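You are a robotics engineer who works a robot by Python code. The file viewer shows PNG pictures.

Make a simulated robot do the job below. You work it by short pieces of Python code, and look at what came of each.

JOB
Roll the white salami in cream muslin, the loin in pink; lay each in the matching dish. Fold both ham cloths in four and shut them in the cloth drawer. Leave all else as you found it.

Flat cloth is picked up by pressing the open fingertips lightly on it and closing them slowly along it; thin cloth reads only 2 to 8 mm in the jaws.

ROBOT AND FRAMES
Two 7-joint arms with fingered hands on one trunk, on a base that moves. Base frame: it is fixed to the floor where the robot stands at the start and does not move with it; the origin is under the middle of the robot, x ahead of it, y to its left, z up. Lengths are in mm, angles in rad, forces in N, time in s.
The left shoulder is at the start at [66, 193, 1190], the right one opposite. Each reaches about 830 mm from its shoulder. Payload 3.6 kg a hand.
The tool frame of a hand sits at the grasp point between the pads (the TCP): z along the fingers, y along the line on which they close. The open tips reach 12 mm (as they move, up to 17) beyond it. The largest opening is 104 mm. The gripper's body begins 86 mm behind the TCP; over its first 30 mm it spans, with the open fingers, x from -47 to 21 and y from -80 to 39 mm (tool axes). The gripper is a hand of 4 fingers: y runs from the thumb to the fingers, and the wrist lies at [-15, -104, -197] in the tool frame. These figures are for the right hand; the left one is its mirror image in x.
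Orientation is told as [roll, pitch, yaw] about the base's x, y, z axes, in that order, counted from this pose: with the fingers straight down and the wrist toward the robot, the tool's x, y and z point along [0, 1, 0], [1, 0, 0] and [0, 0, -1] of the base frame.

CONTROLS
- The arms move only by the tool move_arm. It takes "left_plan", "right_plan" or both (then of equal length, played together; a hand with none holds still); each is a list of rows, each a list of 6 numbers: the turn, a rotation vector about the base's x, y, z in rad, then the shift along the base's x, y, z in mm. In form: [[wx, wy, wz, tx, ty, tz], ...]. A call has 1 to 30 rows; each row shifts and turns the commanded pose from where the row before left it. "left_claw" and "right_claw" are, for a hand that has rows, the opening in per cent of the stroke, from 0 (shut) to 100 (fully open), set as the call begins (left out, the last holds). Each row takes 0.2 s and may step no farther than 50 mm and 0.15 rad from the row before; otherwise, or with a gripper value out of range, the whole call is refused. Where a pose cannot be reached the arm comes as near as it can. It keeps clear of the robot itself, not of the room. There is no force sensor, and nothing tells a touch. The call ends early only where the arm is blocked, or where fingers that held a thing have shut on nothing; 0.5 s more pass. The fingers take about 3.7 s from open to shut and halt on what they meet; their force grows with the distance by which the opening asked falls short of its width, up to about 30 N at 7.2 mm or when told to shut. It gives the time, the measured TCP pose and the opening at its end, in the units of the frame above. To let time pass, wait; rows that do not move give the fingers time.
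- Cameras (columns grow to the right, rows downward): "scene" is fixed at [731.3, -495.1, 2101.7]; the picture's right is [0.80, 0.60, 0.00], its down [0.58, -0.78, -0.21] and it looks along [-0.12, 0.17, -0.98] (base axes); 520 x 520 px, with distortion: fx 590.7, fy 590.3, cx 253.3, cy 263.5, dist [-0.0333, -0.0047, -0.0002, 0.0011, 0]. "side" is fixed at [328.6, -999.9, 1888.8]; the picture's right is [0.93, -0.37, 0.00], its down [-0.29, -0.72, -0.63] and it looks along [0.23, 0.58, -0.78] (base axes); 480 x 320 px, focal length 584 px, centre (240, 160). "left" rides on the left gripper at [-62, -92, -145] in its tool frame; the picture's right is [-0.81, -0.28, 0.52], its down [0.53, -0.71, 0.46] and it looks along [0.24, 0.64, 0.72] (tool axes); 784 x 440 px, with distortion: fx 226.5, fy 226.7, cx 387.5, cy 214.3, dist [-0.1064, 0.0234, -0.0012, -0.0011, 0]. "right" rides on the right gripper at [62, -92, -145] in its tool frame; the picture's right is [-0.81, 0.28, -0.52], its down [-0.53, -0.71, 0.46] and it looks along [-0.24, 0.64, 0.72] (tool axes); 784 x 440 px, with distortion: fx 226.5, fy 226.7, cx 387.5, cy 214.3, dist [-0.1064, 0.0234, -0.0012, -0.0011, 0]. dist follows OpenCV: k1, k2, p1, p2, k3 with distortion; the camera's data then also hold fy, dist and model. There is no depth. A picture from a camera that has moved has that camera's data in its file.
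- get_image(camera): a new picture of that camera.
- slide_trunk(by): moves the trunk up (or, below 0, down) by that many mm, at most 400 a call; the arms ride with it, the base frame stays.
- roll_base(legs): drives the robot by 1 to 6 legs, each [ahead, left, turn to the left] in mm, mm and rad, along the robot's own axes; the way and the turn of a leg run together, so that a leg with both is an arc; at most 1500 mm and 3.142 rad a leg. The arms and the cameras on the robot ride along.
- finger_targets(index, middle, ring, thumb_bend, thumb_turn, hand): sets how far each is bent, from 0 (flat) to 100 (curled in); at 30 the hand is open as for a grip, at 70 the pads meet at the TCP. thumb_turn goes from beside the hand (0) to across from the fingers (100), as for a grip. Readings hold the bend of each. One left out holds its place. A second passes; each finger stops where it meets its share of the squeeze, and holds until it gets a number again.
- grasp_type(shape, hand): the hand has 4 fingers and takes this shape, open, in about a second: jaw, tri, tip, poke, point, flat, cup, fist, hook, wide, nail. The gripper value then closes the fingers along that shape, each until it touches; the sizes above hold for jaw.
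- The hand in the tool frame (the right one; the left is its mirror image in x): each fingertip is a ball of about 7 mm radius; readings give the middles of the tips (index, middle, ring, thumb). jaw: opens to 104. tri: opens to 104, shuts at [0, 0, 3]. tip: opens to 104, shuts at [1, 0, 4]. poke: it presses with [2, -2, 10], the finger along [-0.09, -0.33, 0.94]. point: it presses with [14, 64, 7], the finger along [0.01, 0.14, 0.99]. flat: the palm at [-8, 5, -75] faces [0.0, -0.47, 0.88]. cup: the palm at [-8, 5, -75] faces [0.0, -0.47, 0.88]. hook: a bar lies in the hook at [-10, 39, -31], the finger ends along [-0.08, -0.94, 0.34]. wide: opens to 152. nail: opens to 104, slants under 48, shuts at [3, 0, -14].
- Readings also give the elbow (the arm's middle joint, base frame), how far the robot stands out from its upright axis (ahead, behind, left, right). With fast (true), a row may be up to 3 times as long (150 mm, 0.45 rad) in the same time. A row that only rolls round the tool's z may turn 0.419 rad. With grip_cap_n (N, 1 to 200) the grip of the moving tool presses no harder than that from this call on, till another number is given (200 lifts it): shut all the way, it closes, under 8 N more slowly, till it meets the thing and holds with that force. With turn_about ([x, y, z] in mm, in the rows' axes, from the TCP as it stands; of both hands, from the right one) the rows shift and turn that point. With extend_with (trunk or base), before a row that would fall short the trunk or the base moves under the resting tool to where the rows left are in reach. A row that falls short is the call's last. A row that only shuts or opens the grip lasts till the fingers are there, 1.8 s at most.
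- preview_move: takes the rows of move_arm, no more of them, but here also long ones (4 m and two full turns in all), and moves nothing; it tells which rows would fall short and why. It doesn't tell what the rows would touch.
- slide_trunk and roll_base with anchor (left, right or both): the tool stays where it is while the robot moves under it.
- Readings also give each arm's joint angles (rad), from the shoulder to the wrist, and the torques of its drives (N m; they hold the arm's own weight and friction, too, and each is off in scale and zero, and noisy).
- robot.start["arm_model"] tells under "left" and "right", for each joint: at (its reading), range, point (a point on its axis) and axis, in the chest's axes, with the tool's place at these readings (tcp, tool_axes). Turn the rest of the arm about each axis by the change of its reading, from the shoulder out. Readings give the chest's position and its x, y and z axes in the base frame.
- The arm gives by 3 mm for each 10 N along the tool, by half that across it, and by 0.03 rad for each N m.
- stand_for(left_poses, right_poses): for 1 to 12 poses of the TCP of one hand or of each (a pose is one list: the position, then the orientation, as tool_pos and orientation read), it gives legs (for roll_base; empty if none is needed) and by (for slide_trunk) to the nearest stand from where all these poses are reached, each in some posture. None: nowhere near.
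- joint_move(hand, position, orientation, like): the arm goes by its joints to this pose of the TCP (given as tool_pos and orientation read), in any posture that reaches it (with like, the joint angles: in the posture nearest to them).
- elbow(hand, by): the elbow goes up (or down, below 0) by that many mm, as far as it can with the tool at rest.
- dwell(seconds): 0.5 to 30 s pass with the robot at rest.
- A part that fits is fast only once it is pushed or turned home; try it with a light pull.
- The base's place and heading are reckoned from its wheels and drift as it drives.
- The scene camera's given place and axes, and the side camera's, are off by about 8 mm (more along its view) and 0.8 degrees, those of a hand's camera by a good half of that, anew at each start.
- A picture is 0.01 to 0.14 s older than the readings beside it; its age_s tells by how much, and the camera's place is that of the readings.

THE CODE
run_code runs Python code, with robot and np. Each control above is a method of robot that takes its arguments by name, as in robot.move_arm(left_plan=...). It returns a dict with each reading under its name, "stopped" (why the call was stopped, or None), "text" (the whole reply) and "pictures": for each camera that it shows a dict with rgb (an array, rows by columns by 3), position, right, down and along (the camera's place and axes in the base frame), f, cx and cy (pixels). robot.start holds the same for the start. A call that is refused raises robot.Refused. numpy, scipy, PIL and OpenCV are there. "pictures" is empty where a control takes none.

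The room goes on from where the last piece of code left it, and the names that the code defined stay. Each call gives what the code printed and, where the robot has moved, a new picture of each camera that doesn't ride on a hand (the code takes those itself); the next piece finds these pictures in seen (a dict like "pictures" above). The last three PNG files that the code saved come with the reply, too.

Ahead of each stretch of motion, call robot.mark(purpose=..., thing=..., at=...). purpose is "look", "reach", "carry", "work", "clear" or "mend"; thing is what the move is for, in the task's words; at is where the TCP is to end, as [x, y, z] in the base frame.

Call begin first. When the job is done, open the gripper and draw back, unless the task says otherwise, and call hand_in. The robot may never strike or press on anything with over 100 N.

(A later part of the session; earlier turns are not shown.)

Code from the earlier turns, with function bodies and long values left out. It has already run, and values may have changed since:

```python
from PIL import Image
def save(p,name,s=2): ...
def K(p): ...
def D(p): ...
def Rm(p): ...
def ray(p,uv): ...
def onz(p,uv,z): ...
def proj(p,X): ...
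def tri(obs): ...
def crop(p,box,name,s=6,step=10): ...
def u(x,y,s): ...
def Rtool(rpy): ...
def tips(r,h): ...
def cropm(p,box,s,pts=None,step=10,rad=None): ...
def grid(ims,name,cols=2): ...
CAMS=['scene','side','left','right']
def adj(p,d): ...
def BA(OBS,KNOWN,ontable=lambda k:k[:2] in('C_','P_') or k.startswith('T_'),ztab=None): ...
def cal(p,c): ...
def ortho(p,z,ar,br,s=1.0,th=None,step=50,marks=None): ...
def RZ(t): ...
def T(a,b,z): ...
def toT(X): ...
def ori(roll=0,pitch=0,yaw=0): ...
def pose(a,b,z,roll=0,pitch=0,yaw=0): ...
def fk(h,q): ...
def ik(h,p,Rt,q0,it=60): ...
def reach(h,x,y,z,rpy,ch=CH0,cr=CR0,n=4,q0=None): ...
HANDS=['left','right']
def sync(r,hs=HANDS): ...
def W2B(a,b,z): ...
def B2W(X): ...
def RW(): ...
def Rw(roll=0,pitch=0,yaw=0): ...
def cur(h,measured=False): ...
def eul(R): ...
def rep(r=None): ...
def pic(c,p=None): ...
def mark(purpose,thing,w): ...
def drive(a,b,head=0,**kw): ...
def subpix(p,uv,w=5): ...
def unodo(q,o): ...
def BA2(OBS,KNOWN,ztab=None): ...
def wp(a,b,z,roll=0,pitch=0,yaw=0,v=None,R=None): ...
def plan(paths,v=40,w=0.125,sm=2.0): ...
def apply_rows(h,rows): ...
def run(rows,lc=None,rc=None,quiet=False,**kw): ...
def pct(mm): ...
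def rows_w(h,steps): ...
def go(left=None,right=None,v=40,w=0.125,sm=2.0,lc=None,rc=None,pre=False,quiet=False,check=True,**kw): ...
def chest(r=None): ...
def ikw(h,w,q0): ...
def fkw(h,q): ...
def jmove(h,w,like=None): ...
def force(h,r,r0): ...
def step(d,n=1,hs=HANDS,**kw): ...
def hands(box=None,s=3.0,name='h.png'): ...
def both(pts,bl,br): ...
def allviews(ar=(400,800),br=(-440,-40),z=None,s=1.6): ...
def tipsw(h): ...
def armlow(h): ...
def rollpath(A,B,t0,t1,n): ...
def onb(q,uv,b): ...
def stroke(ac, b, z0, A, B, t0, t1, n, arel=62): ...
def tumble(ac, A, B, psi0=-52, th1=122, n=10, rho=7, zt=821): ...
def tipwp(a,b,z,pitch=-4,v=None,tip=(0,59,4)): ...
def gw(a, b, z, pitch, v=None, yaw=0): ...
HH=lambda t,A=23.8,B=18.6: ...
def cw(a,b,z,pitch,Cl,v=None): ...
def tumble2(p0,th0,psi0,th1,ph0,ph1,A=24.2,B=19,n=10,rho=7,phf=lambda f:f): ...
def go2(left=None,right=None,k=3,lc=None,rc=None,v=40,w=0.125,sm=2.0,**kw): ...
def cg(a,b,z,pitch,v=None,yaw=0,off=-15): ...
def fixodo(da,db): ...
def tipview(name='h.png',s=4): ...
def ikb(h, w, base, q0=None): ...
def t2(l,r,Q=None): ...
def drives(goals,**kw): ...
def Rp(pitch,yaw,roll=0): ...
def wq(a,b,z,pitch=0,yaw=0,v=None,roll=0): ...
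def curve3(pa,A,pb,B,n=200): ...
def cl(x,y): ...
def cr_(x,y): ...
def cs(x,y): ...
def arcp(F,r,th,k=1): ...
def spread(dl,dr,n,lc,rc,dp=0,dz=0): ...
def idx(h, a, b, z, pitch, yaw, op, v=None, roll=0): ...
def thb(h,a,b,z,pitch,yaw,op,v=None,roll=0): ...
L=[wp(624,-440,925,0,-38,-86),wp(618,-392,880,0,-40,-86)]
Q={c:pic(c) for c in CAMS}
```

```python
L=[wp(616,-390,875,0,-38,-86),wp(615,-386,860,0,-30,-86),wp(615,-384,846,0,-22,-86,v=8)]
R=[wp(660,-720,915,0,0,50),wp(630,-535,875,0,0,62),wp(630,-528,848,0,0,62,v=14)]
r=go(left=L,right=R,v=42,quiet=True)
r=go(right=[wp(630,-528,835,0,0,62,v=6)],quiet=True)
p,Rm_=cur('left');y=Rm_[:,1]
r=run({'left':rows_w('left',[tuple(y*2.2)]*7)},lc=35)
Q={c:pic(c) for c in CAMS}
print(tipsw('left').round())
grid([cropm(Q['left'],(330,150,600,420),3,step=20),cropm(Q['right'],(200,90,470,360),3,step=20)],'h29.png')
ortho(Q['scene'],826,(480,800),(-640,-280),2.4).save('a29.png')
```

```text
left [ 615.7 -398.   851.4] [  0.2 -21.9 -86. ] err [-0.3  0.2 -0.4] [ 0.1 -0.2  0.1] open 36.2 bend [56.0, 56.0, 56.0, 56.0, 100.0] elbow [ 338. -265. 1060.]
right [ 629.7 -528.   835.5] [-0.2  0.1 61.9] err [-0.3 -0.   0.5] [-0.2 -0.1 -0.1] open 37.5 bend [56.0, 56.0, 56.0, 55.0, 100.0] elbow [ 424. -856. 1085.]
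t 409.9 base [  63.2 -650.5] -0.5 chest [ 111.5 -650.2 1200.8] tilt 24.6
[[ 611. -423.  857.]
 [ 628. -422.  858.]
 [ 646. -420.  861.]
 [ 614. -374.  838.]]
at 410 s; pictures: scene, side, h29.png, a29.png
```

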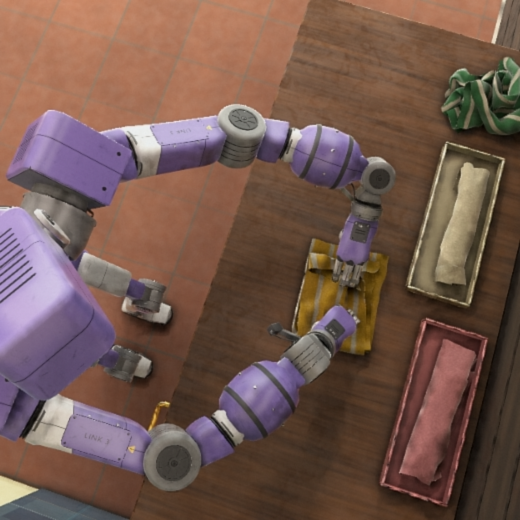

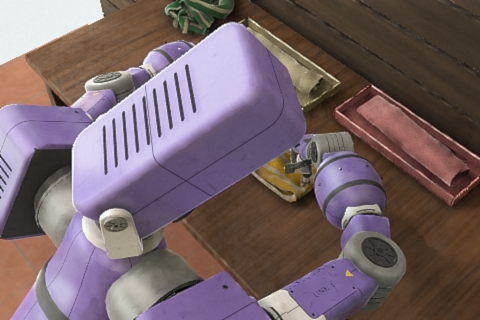

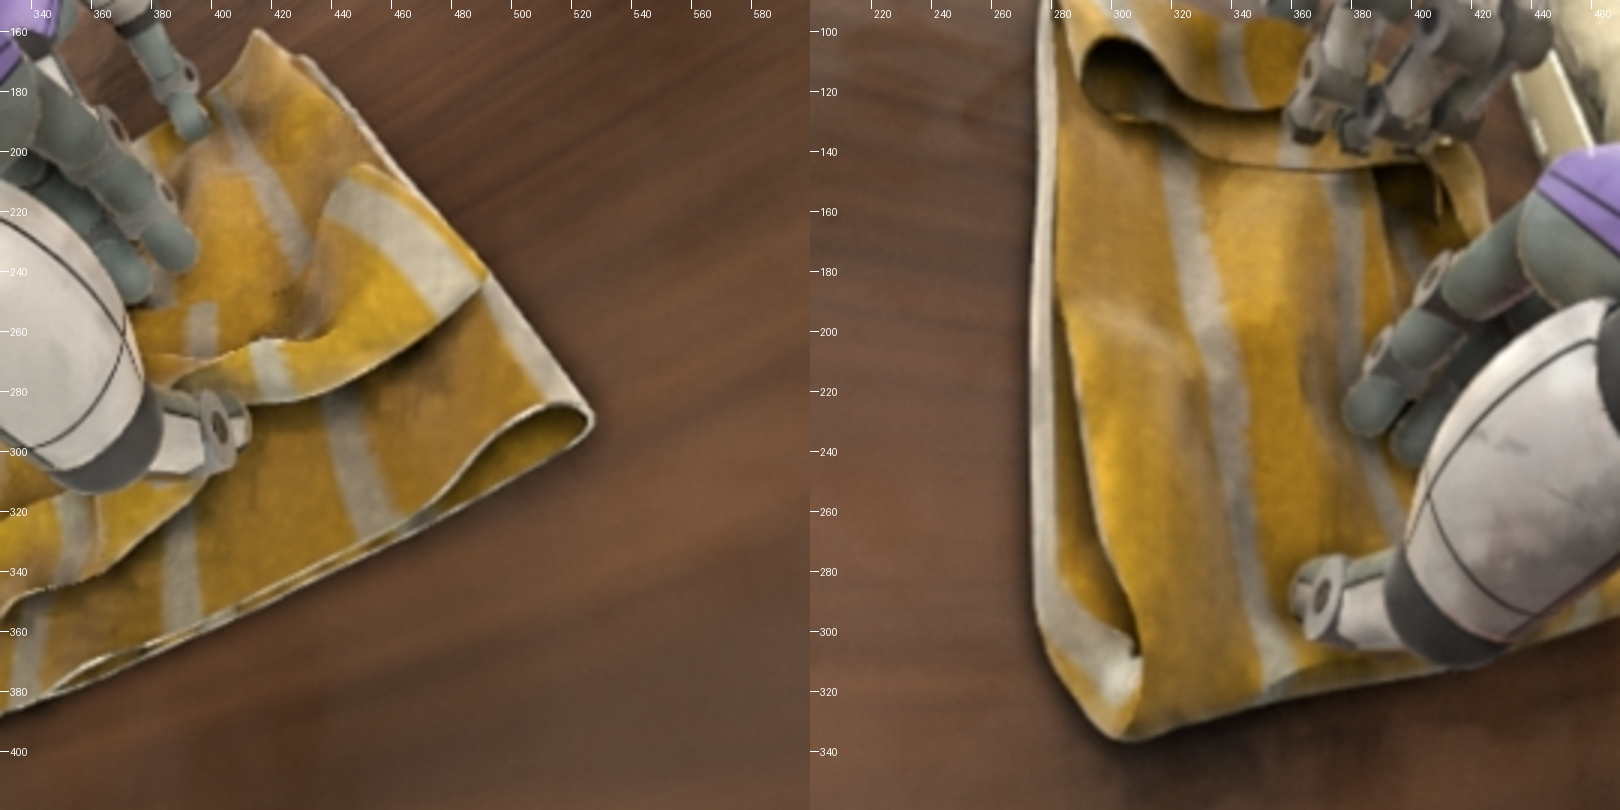

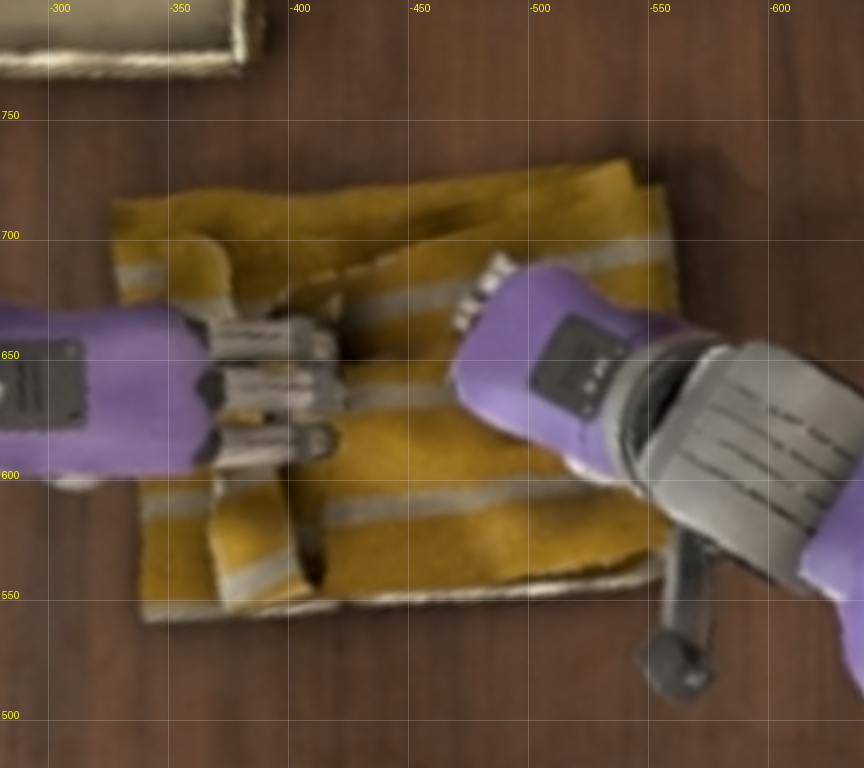

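```python
L=[idx('left',610,-436,850,-6,-86,52,v=10),idx('left',610,-434,835,6,-86,52,v=8),idx('left',608,-385,835,6,-86,52,v=10),idx('left',606,-340,834,6,-86,52,v=10),idx('left',605,-318,836,6,-86,52,v=10),idx('left',605,-312,880,0,-86,52,v=18)]
r=go(left=L,right=[wp(630,-528,833.5,0,0,62)],lc=52)
Q={c:pic(c) for c in CAMS}
grid([cropm(Q['left'],(330,100,620,390),2.8,step=20),cropm(Q['right'],(200,50,490,340),2.8,step=20)],'h30.png')
ortho(Q['scene'],826,(480,800),(-640,-280),2.4).save('a30.png')
```

```text
left [ 608.1 -278.   884. ] [  0.1   0.1 -86. ] err [-0.5 -0.3 -0. ] [ 0.1 -0.1  0. ] open 53.7 bend [49.0, 49.0, 49.0, 49.0, 100.0] elbow [ 335. -234. 1113.]
right [ 630.  -527.8  834.6] [-0.2  0.1 61.9] err [0.  0.2 1.1] [-0.2 -0.1 -0.1] open 36.2 bend [56.0, 56.0, 56.0, 56.0, 100.0] elbow [ 423. -854. 1085.]
t 414.2 base [  63.2 -650.5] -0.5 chest [ 111.1 -650.2 1201.7] tilt 24.5
at 414 s; pictures: scene, side, h30.png, a30.png
```

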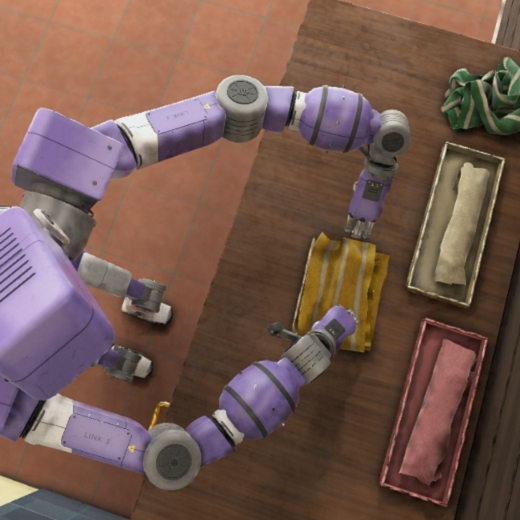

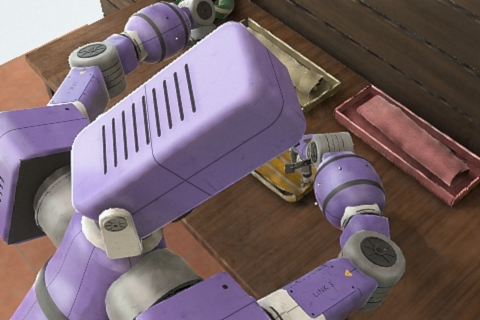

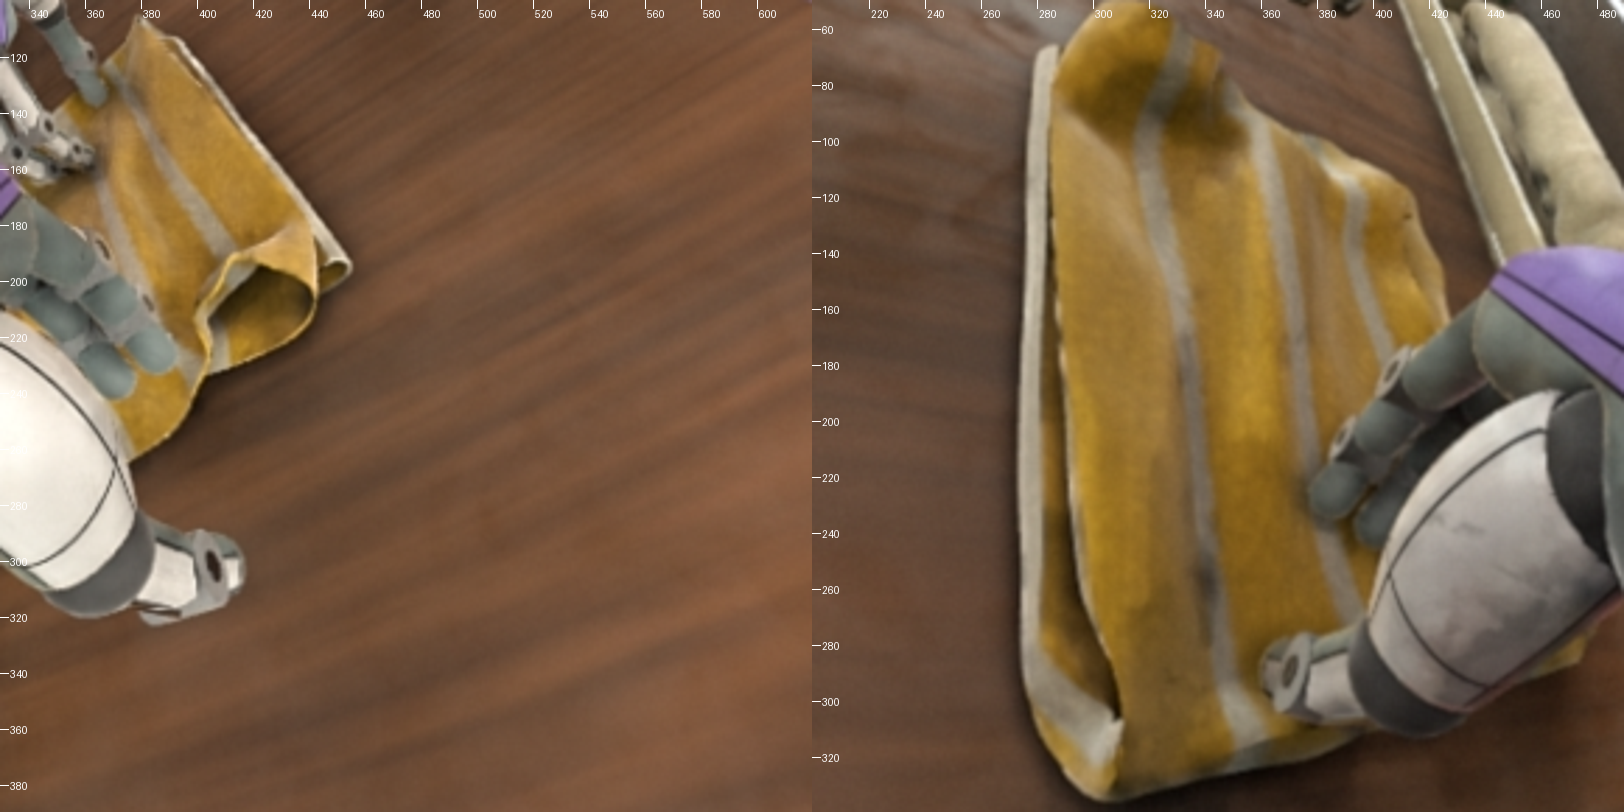

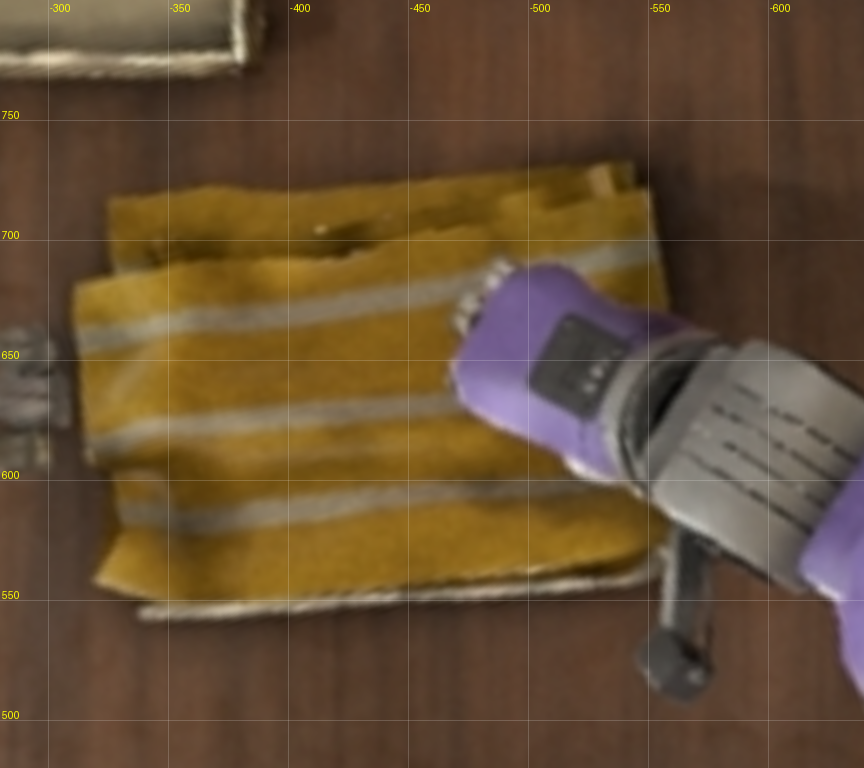

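```python
grid([cropm(Q['left'],(300,100,480,300),4.2,step=20),cropm(Q['right'],(340,80,450,200),7,step=10)],'h31.png')
grid([cropm(Q['scene'],(335,225,400,320),8,step=10),ortho(Q['right'],828,(600,780),(-520,-280),3.6,step=20)],'a31.png')
```

```text
at 414 s; pictures: h31.png, a31.png
```

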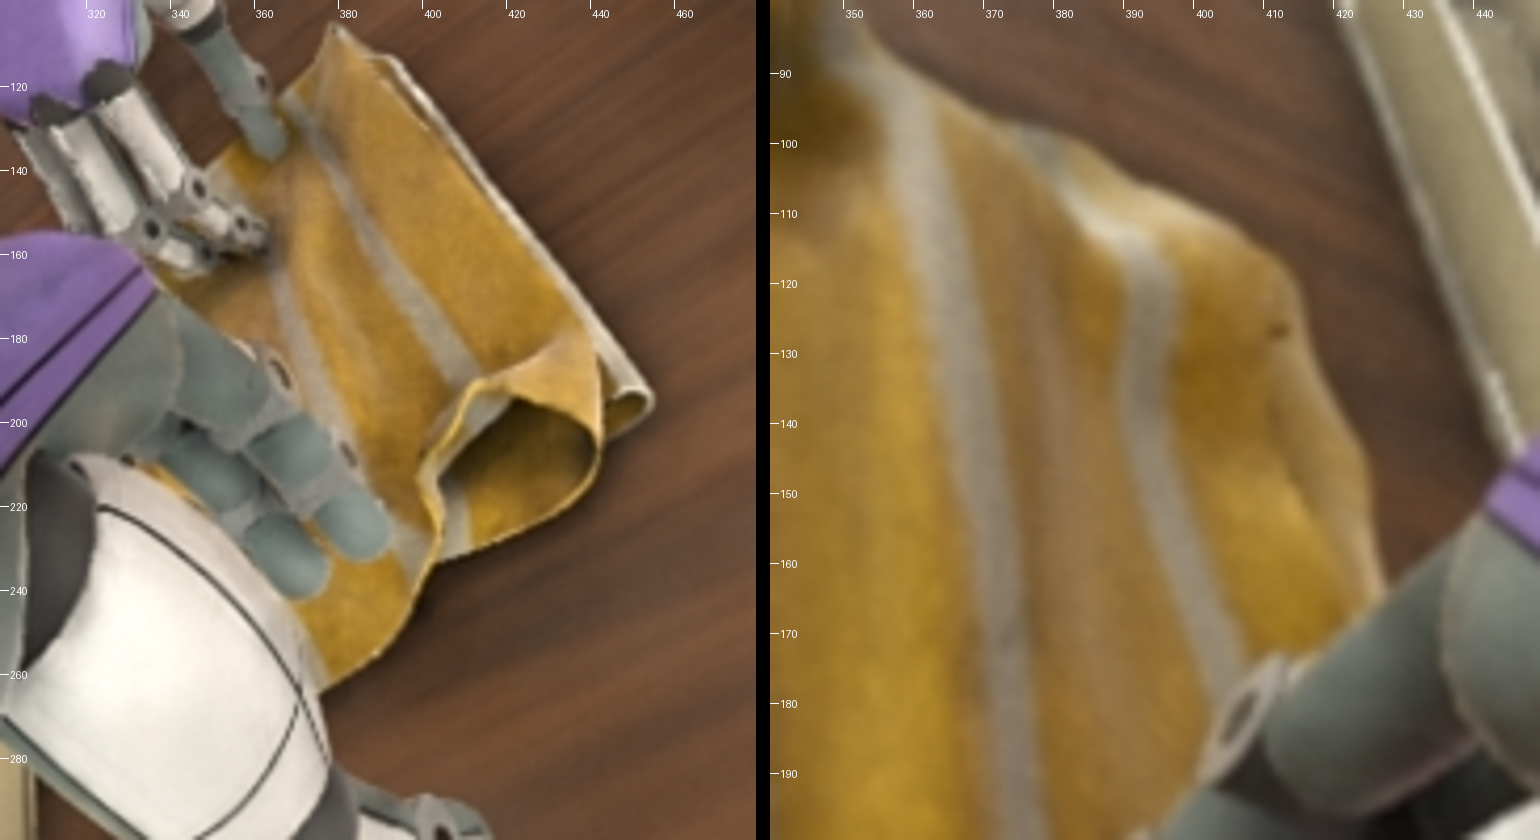

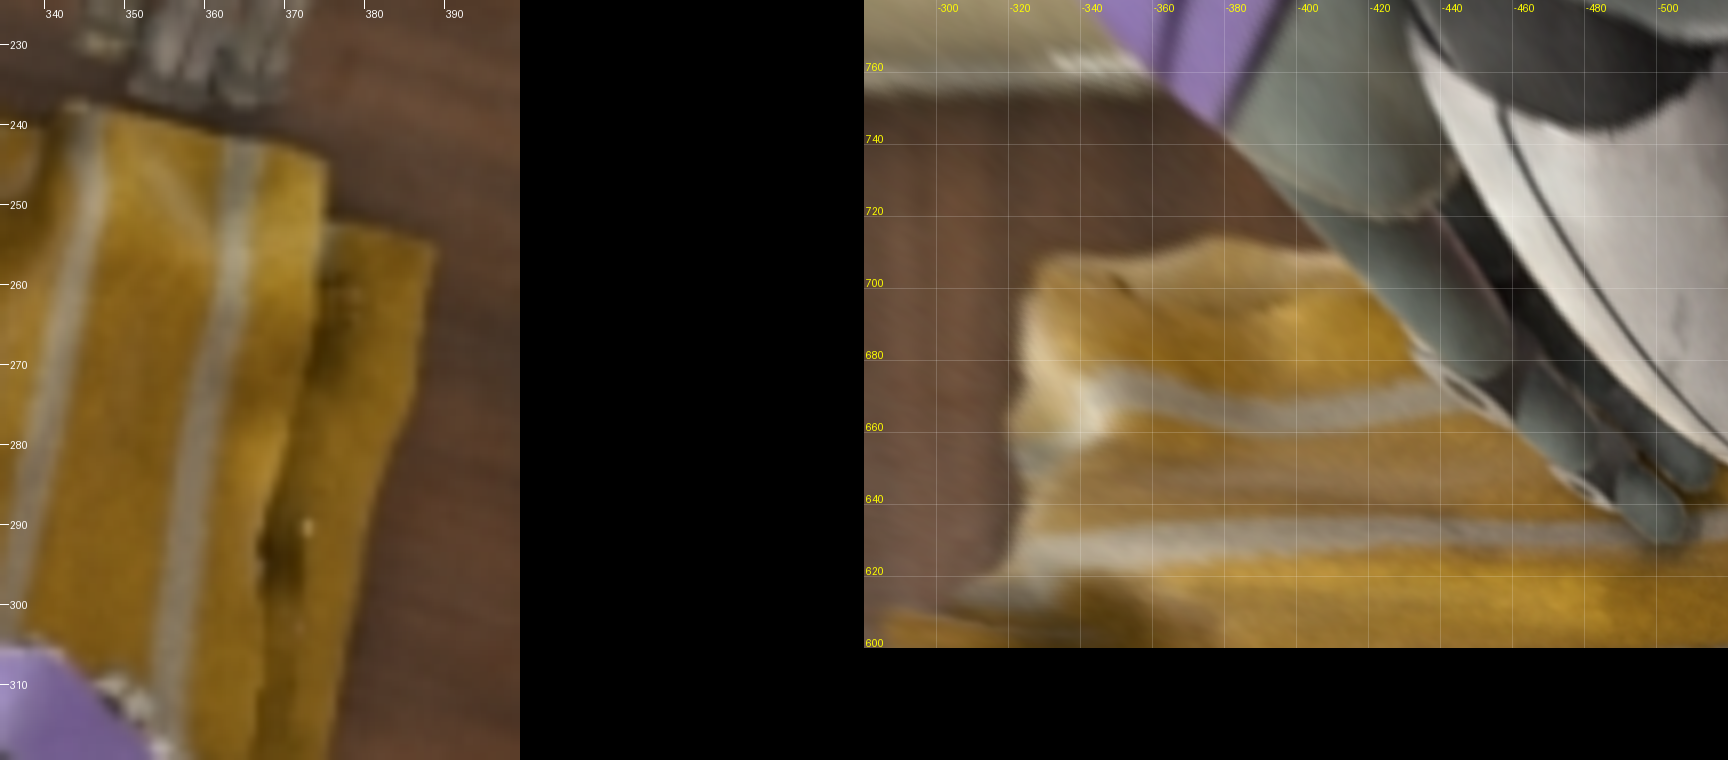

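```python
mark('work','yellow ham cloth',(565,-290,842))
L=[idx('left',570,-375,888,4,-86,52,v=30),idx('left',564,-410,868,6,-86,52,v=18),idx('left',563,-408,840,6,-86,52,v=12),idx('left',561,-360,837,6,-86,52,v=12),idx('left',559,-325,835,6,-86,52,v=12),idx('left',558,-306,838,6,-86,52,v=12),idx('left',575,-305,885,0,-82,52,v=20),thb('left',700,-385,880,-6,-65,52,v=35)]
r=go(left=L)
Q={c:pic(c) for c in CAMS}
print(tipsw('left').round())
grid([cropm(Q['left'],(330,190,620,440),2.9,step=20),cropm(Q['right'],(200,50,490,340),2.5,step=20)],'h32.png')
grid([ortho(Q[c],828,(520,780),(-580,-280),2.8,step=20,marks=tipsw('left')) for c in ['left','scene']],'a32.png')
```

```text
left [ 714.5 -415.2  886.6] [  0.   -5.7 -65.1] err [0.3 0.2 0.1] [ 0.3  0.1 -0.1] open 53.7 bend [49.0, 49.0, 49.0, 49.0, 100.0] elbow [ 388. -306. 1101.]
right [ 630.  -527.9  834.4] [-0.2  0.1 61.9] err [-0.   0.1  0.9] [-0.2 -0.1 -0.1] open 36.7 bend [56.0, 56.0, 56.0, 56.0, 100.0] elbow [ 423. -854. 1085.]
t 420.3 base [  63.2 -650.5] -0.5 chest [ 111.3 -650.  1201. ] tilt 24.6
[[ 723. -448.  886.]
 [ 739. -442.  886.]
 [ 754. -435.  889.]
 [ 701. -384.  881.]]
at 420 s; pictures: scene, side, h32.png, a32.png
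```

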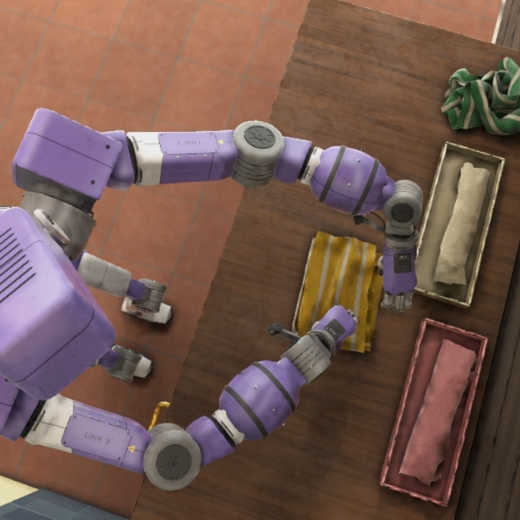

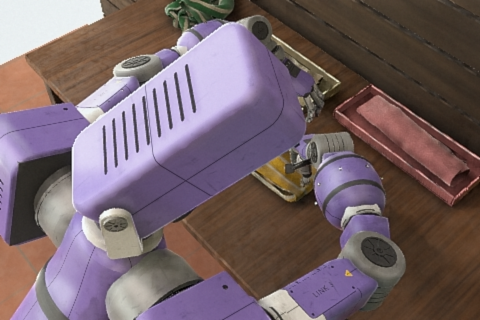

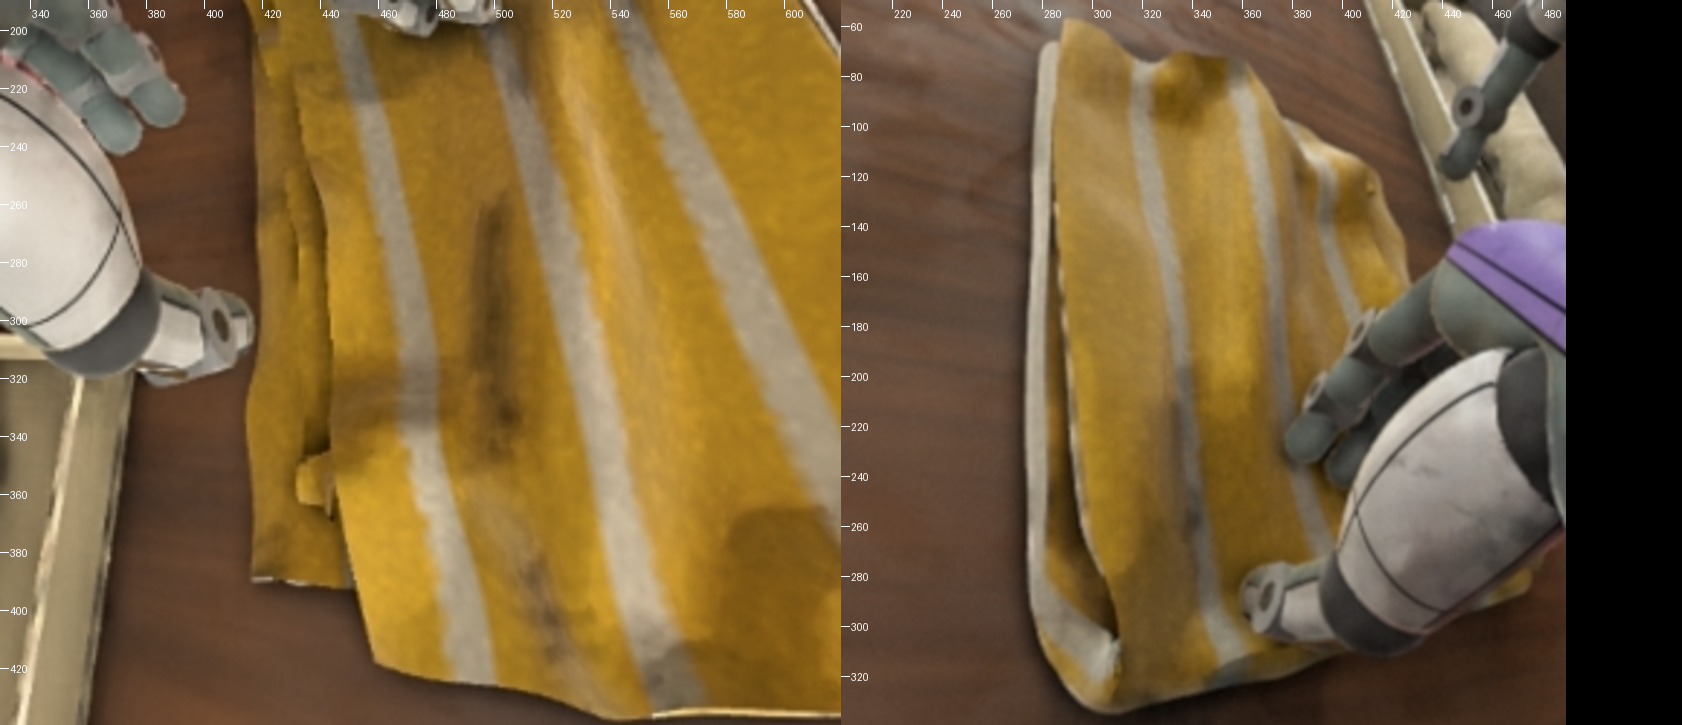

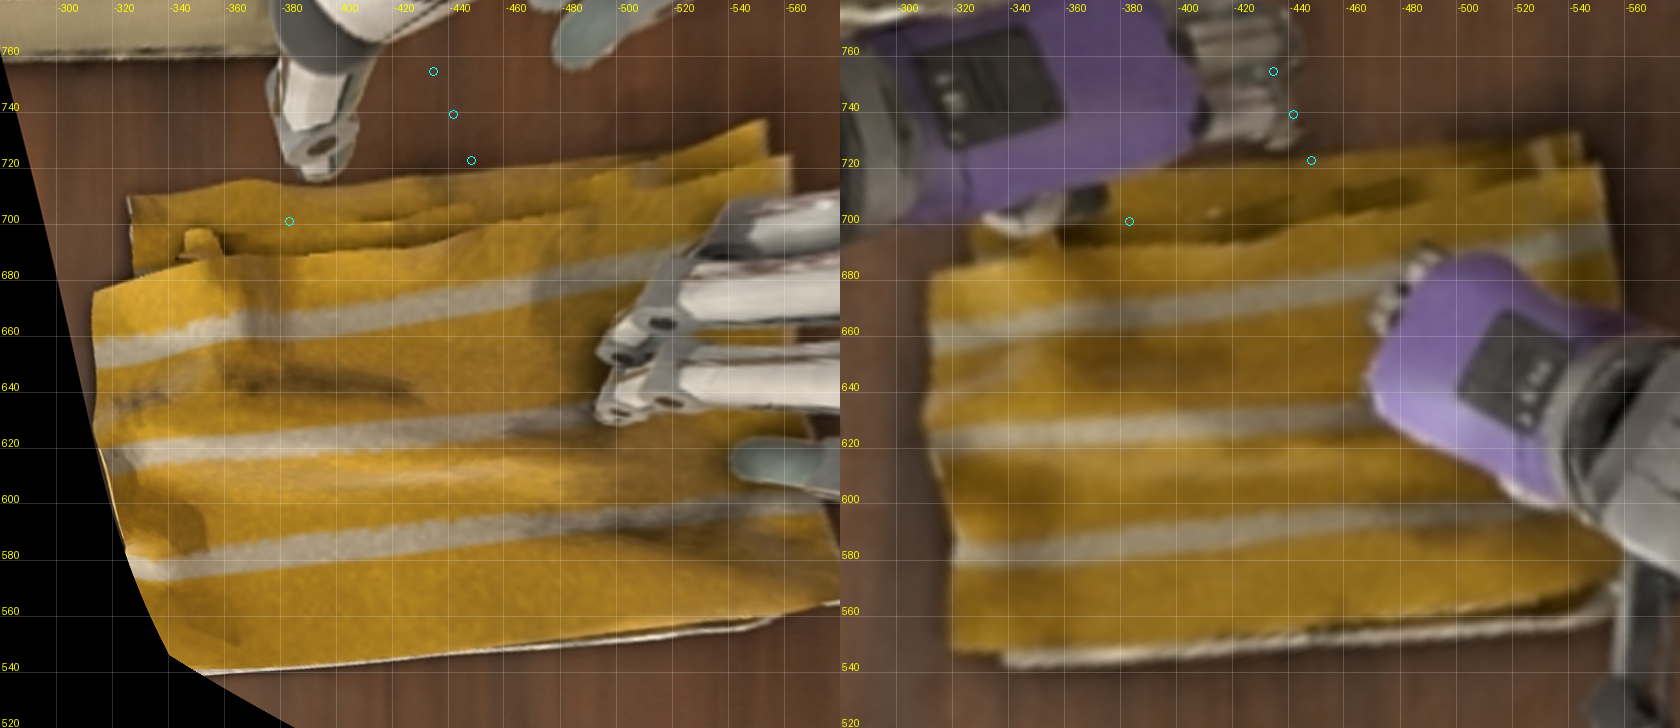

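```python
mark('clear','yellow ham cloth',(560,-830,900))
L=[wp(690,-400,915,0,-8,-55),wp(600,-420,930,0,-10,-20)]
R=[wp(628,-540,870,0,0,58,v=18),wp(590,-700,905,0,-15,25),wp(565,-825,905,0,-30,0)]
r=go(left=L,right=R,v=40,quiet=True)
PY=pic('scene');ortho(PY,828,(480,800),(-640,-280),2.4).save('a33.png')
mark('reach','cloth drawer',(322,-862,712))
drive(-235,-690,0)
Q={c:pic(c) for c in CAMS}
grid([Image.fromarray(Q[c]['rgb']).resize((1176,660),Image.LANCZOS) for c in HANDS],'h33.png',cols=1)
```

```text
left [ 300.3 -457.6  931.6] [  0.1 -10.2 -19.7] err [0. 0. 0.] [0. 0. 0.] open 53.7 bend [49.0, 49.0, 49.0, 49.0, 100.0] elbow [ -48. -217. 1125.]
right [ 267.8 -862.5  906.9] [  0.2 -30.1   0.3] err [0. 0. 0.] [0. 0. 0.] open 36.2 bend [56.0, 56.0, 56.0, 57.0, 100.0] elbow [  -37. -1141.  1066.]
t 425.3 base [-232.6 -695. ] 0.6 chest [-187.4 -691.5 1201.3] tilt 24.4
at 425 s; pictures: scene, side, a33.png, h33.png
```

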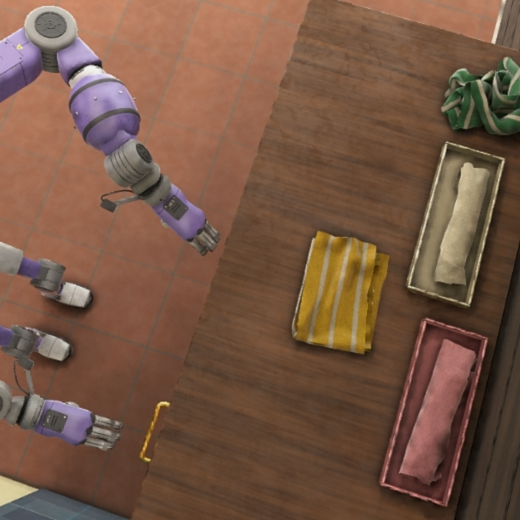

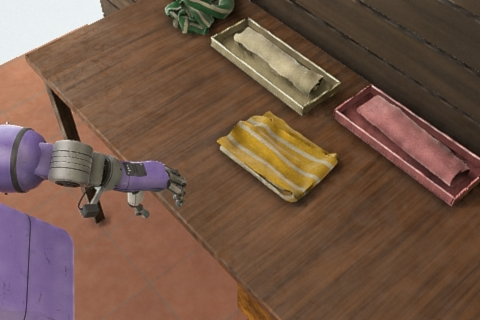

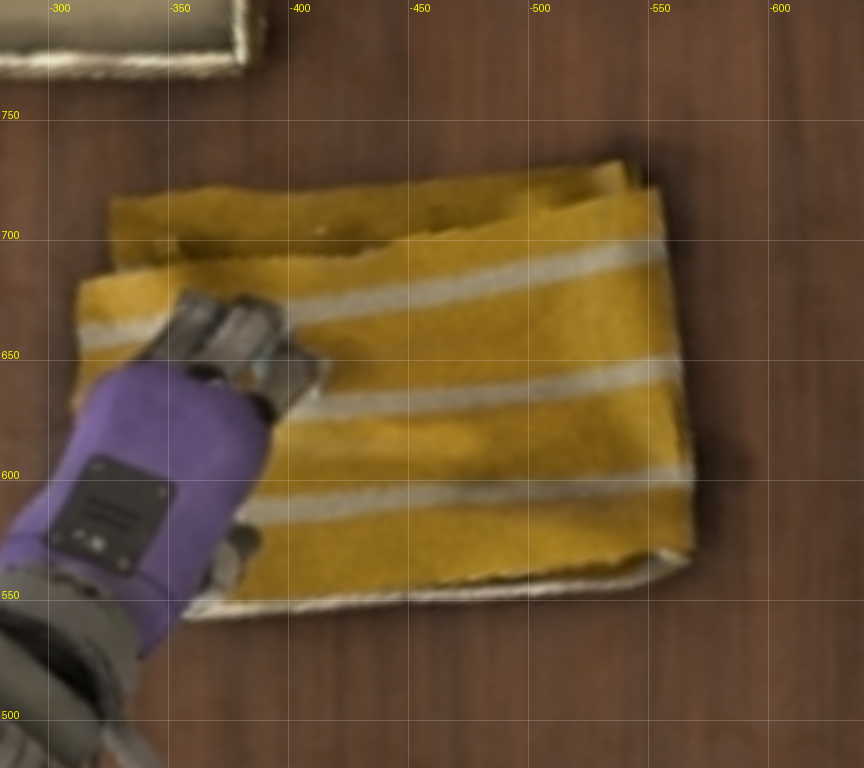

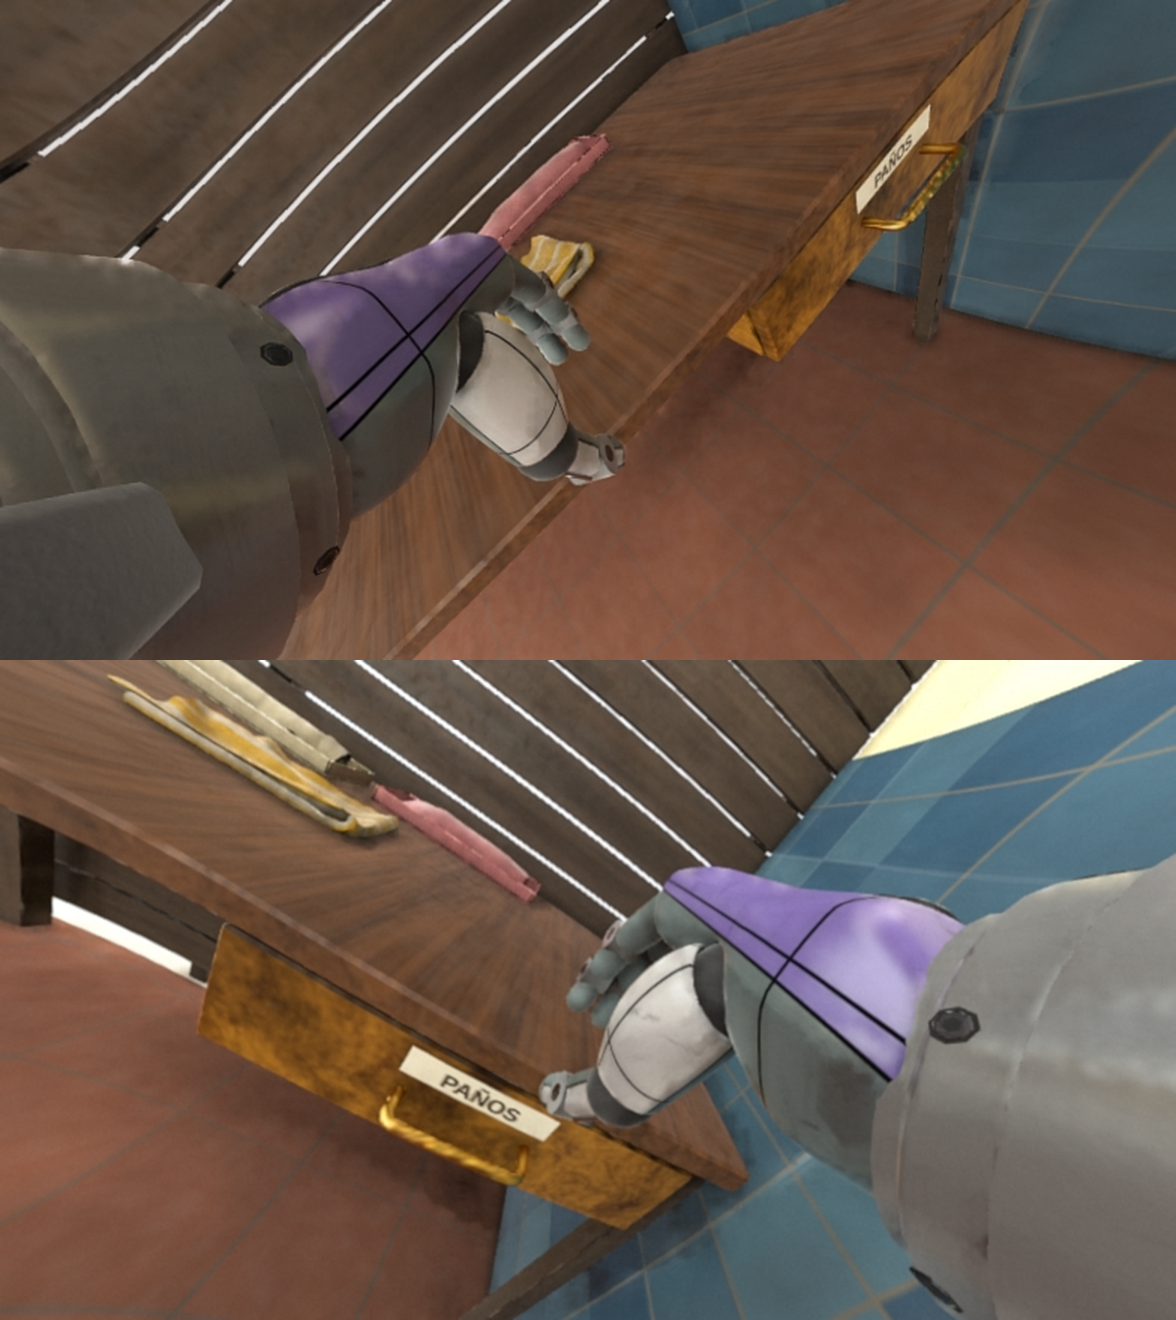

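```python
P6=Q
grid([cropm(Q['left'],(470,0,700,260),3.2,step=20),cropm(Q['right'],(120,160,500,400),2.6,step=20)],'h34.png')
grid([cropm(Q['left'],(560,80,660,170),8,step=10),cropm(Q['right'],(240,270,370,360),7,step=10)],'c34.png')
```

```text
at 425 s; pictures: h34.png, c34.png
```

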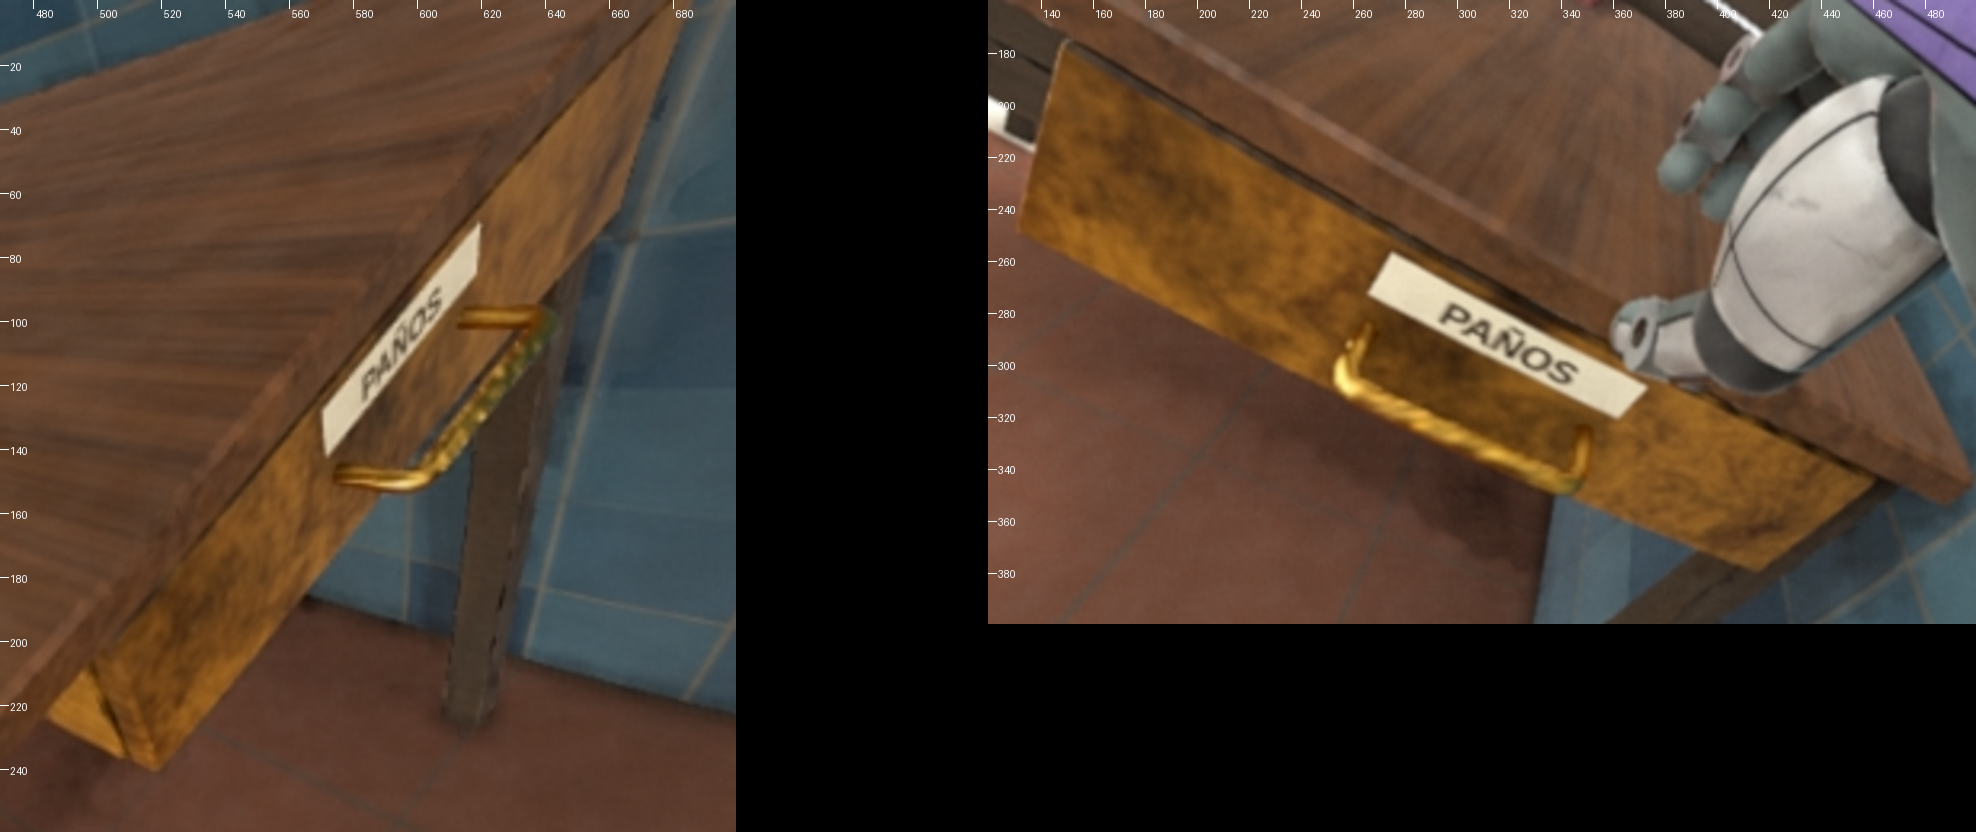

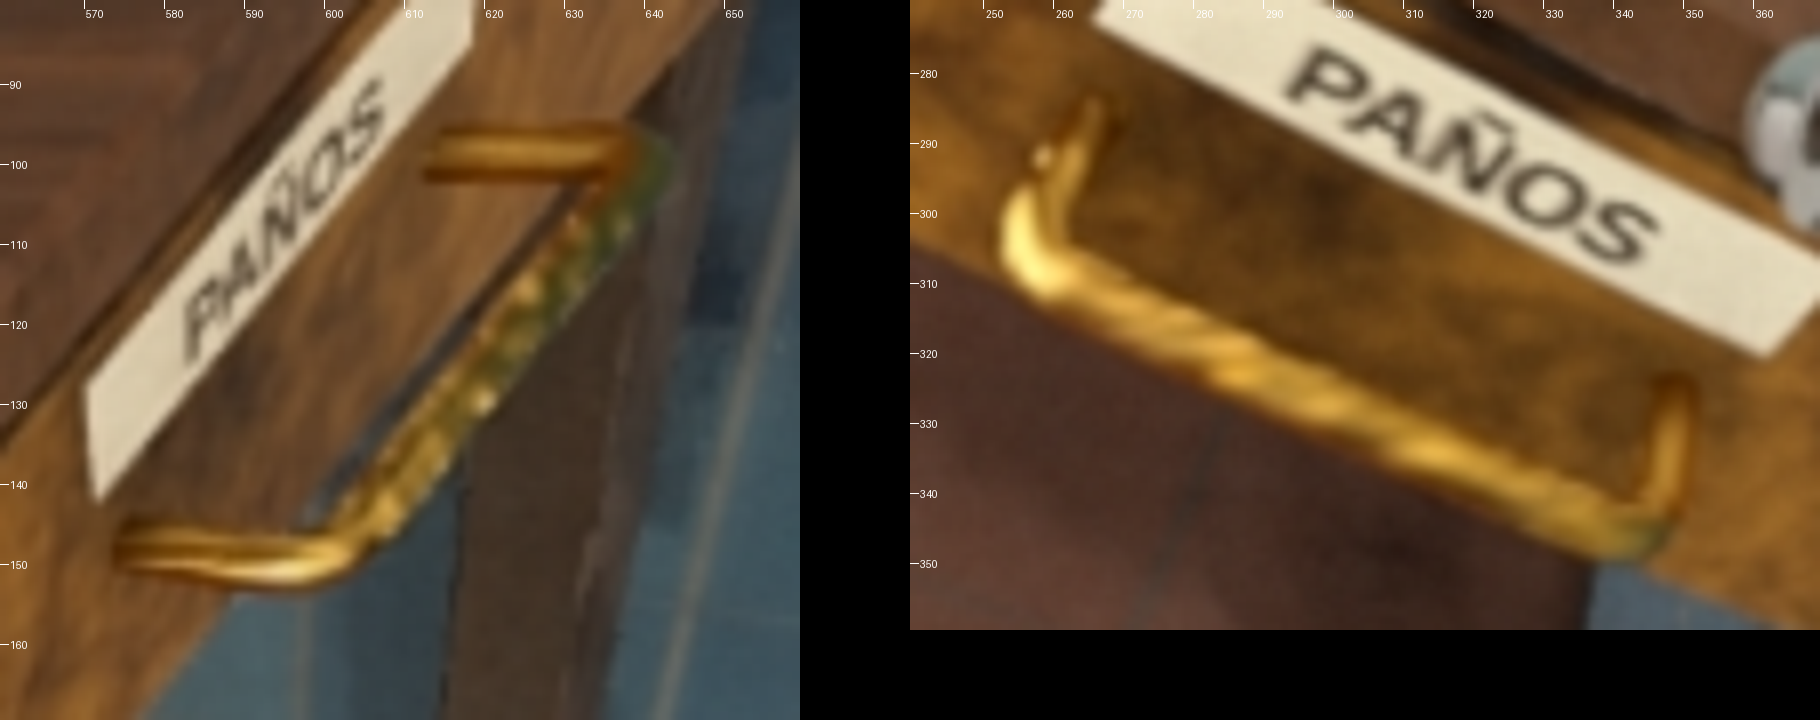

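```python
for n,l,r_ in [('bar L',(602.5,150),(254,308)),('bar R',(640,98.5),(346,347)),('post L',(575.5,147),(266,286)),('post R',(614.5,98.5),(348.5,324.5)),('label TL',(570,128),(275,256)),('label BL',(571.5,142),(265.5,272)),('label TR',(619,68.5),(372.5,308)),('label BR',(618,85),(361.5,320.5)),('front BL',(518,240),(131,248)),('front BR',(663,64),(415,379))]:
    x=tri([(Q['left'],l),(Q['right'],r_)]);print(n,toT(x[0]).round(1),x[1])
for uv in [(149,177),(460,344)]:
    o=Q['right']['position'];d=onz(Q['right'],uv,700)-o;o_=toT(o);d_=toT(o+d)-o_;print(o_+d_*(362-o_[0])/d_[0])
print(toT(onz(Q['scene'],(158,403),715)),toT(onz(Q['scene'],(140.5,457.5),715)))
grid([ortho(Q[c],820,(300,800),(-900,-300),1.3) for c in ['scene','left','right']],'a35.png',cols=2)
```

```text
bar L [ 321.2 -800.1  724.6] [0.6, 0.6]
bar R [ 331.4 -931.   719.8] [0.6, 0.6]
post L [ 361.2 -797.2  723.1] [1.0, 1.0]
post R [ 365.3 -927.3  723.3] [0.2, 0.2]
label TL [ 362.3 -787.1  773.3] [0.3, 0.3]
label BL [ 361.6 -787.2  743.7] [0.4, 0.4]
label TR [ 366.6 -937.9  771.9] [0.7, 0.7]
label BR [ 366.5 -938.9  741.3] [0.6, 0.6]
front BL [ 361.8 -618.9  662.5] [0.5, 0.5]
front BR [  370.1 -1105.4   665.2] [1.6, 1.6]
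[ 362.  -618.4  779.6]
[  362.  -1095.7   788.2]
[ 317.9 -797.3  715. ] [ 321.2 -924.2  715. ]
at 425 s; pictures: a35.png
```

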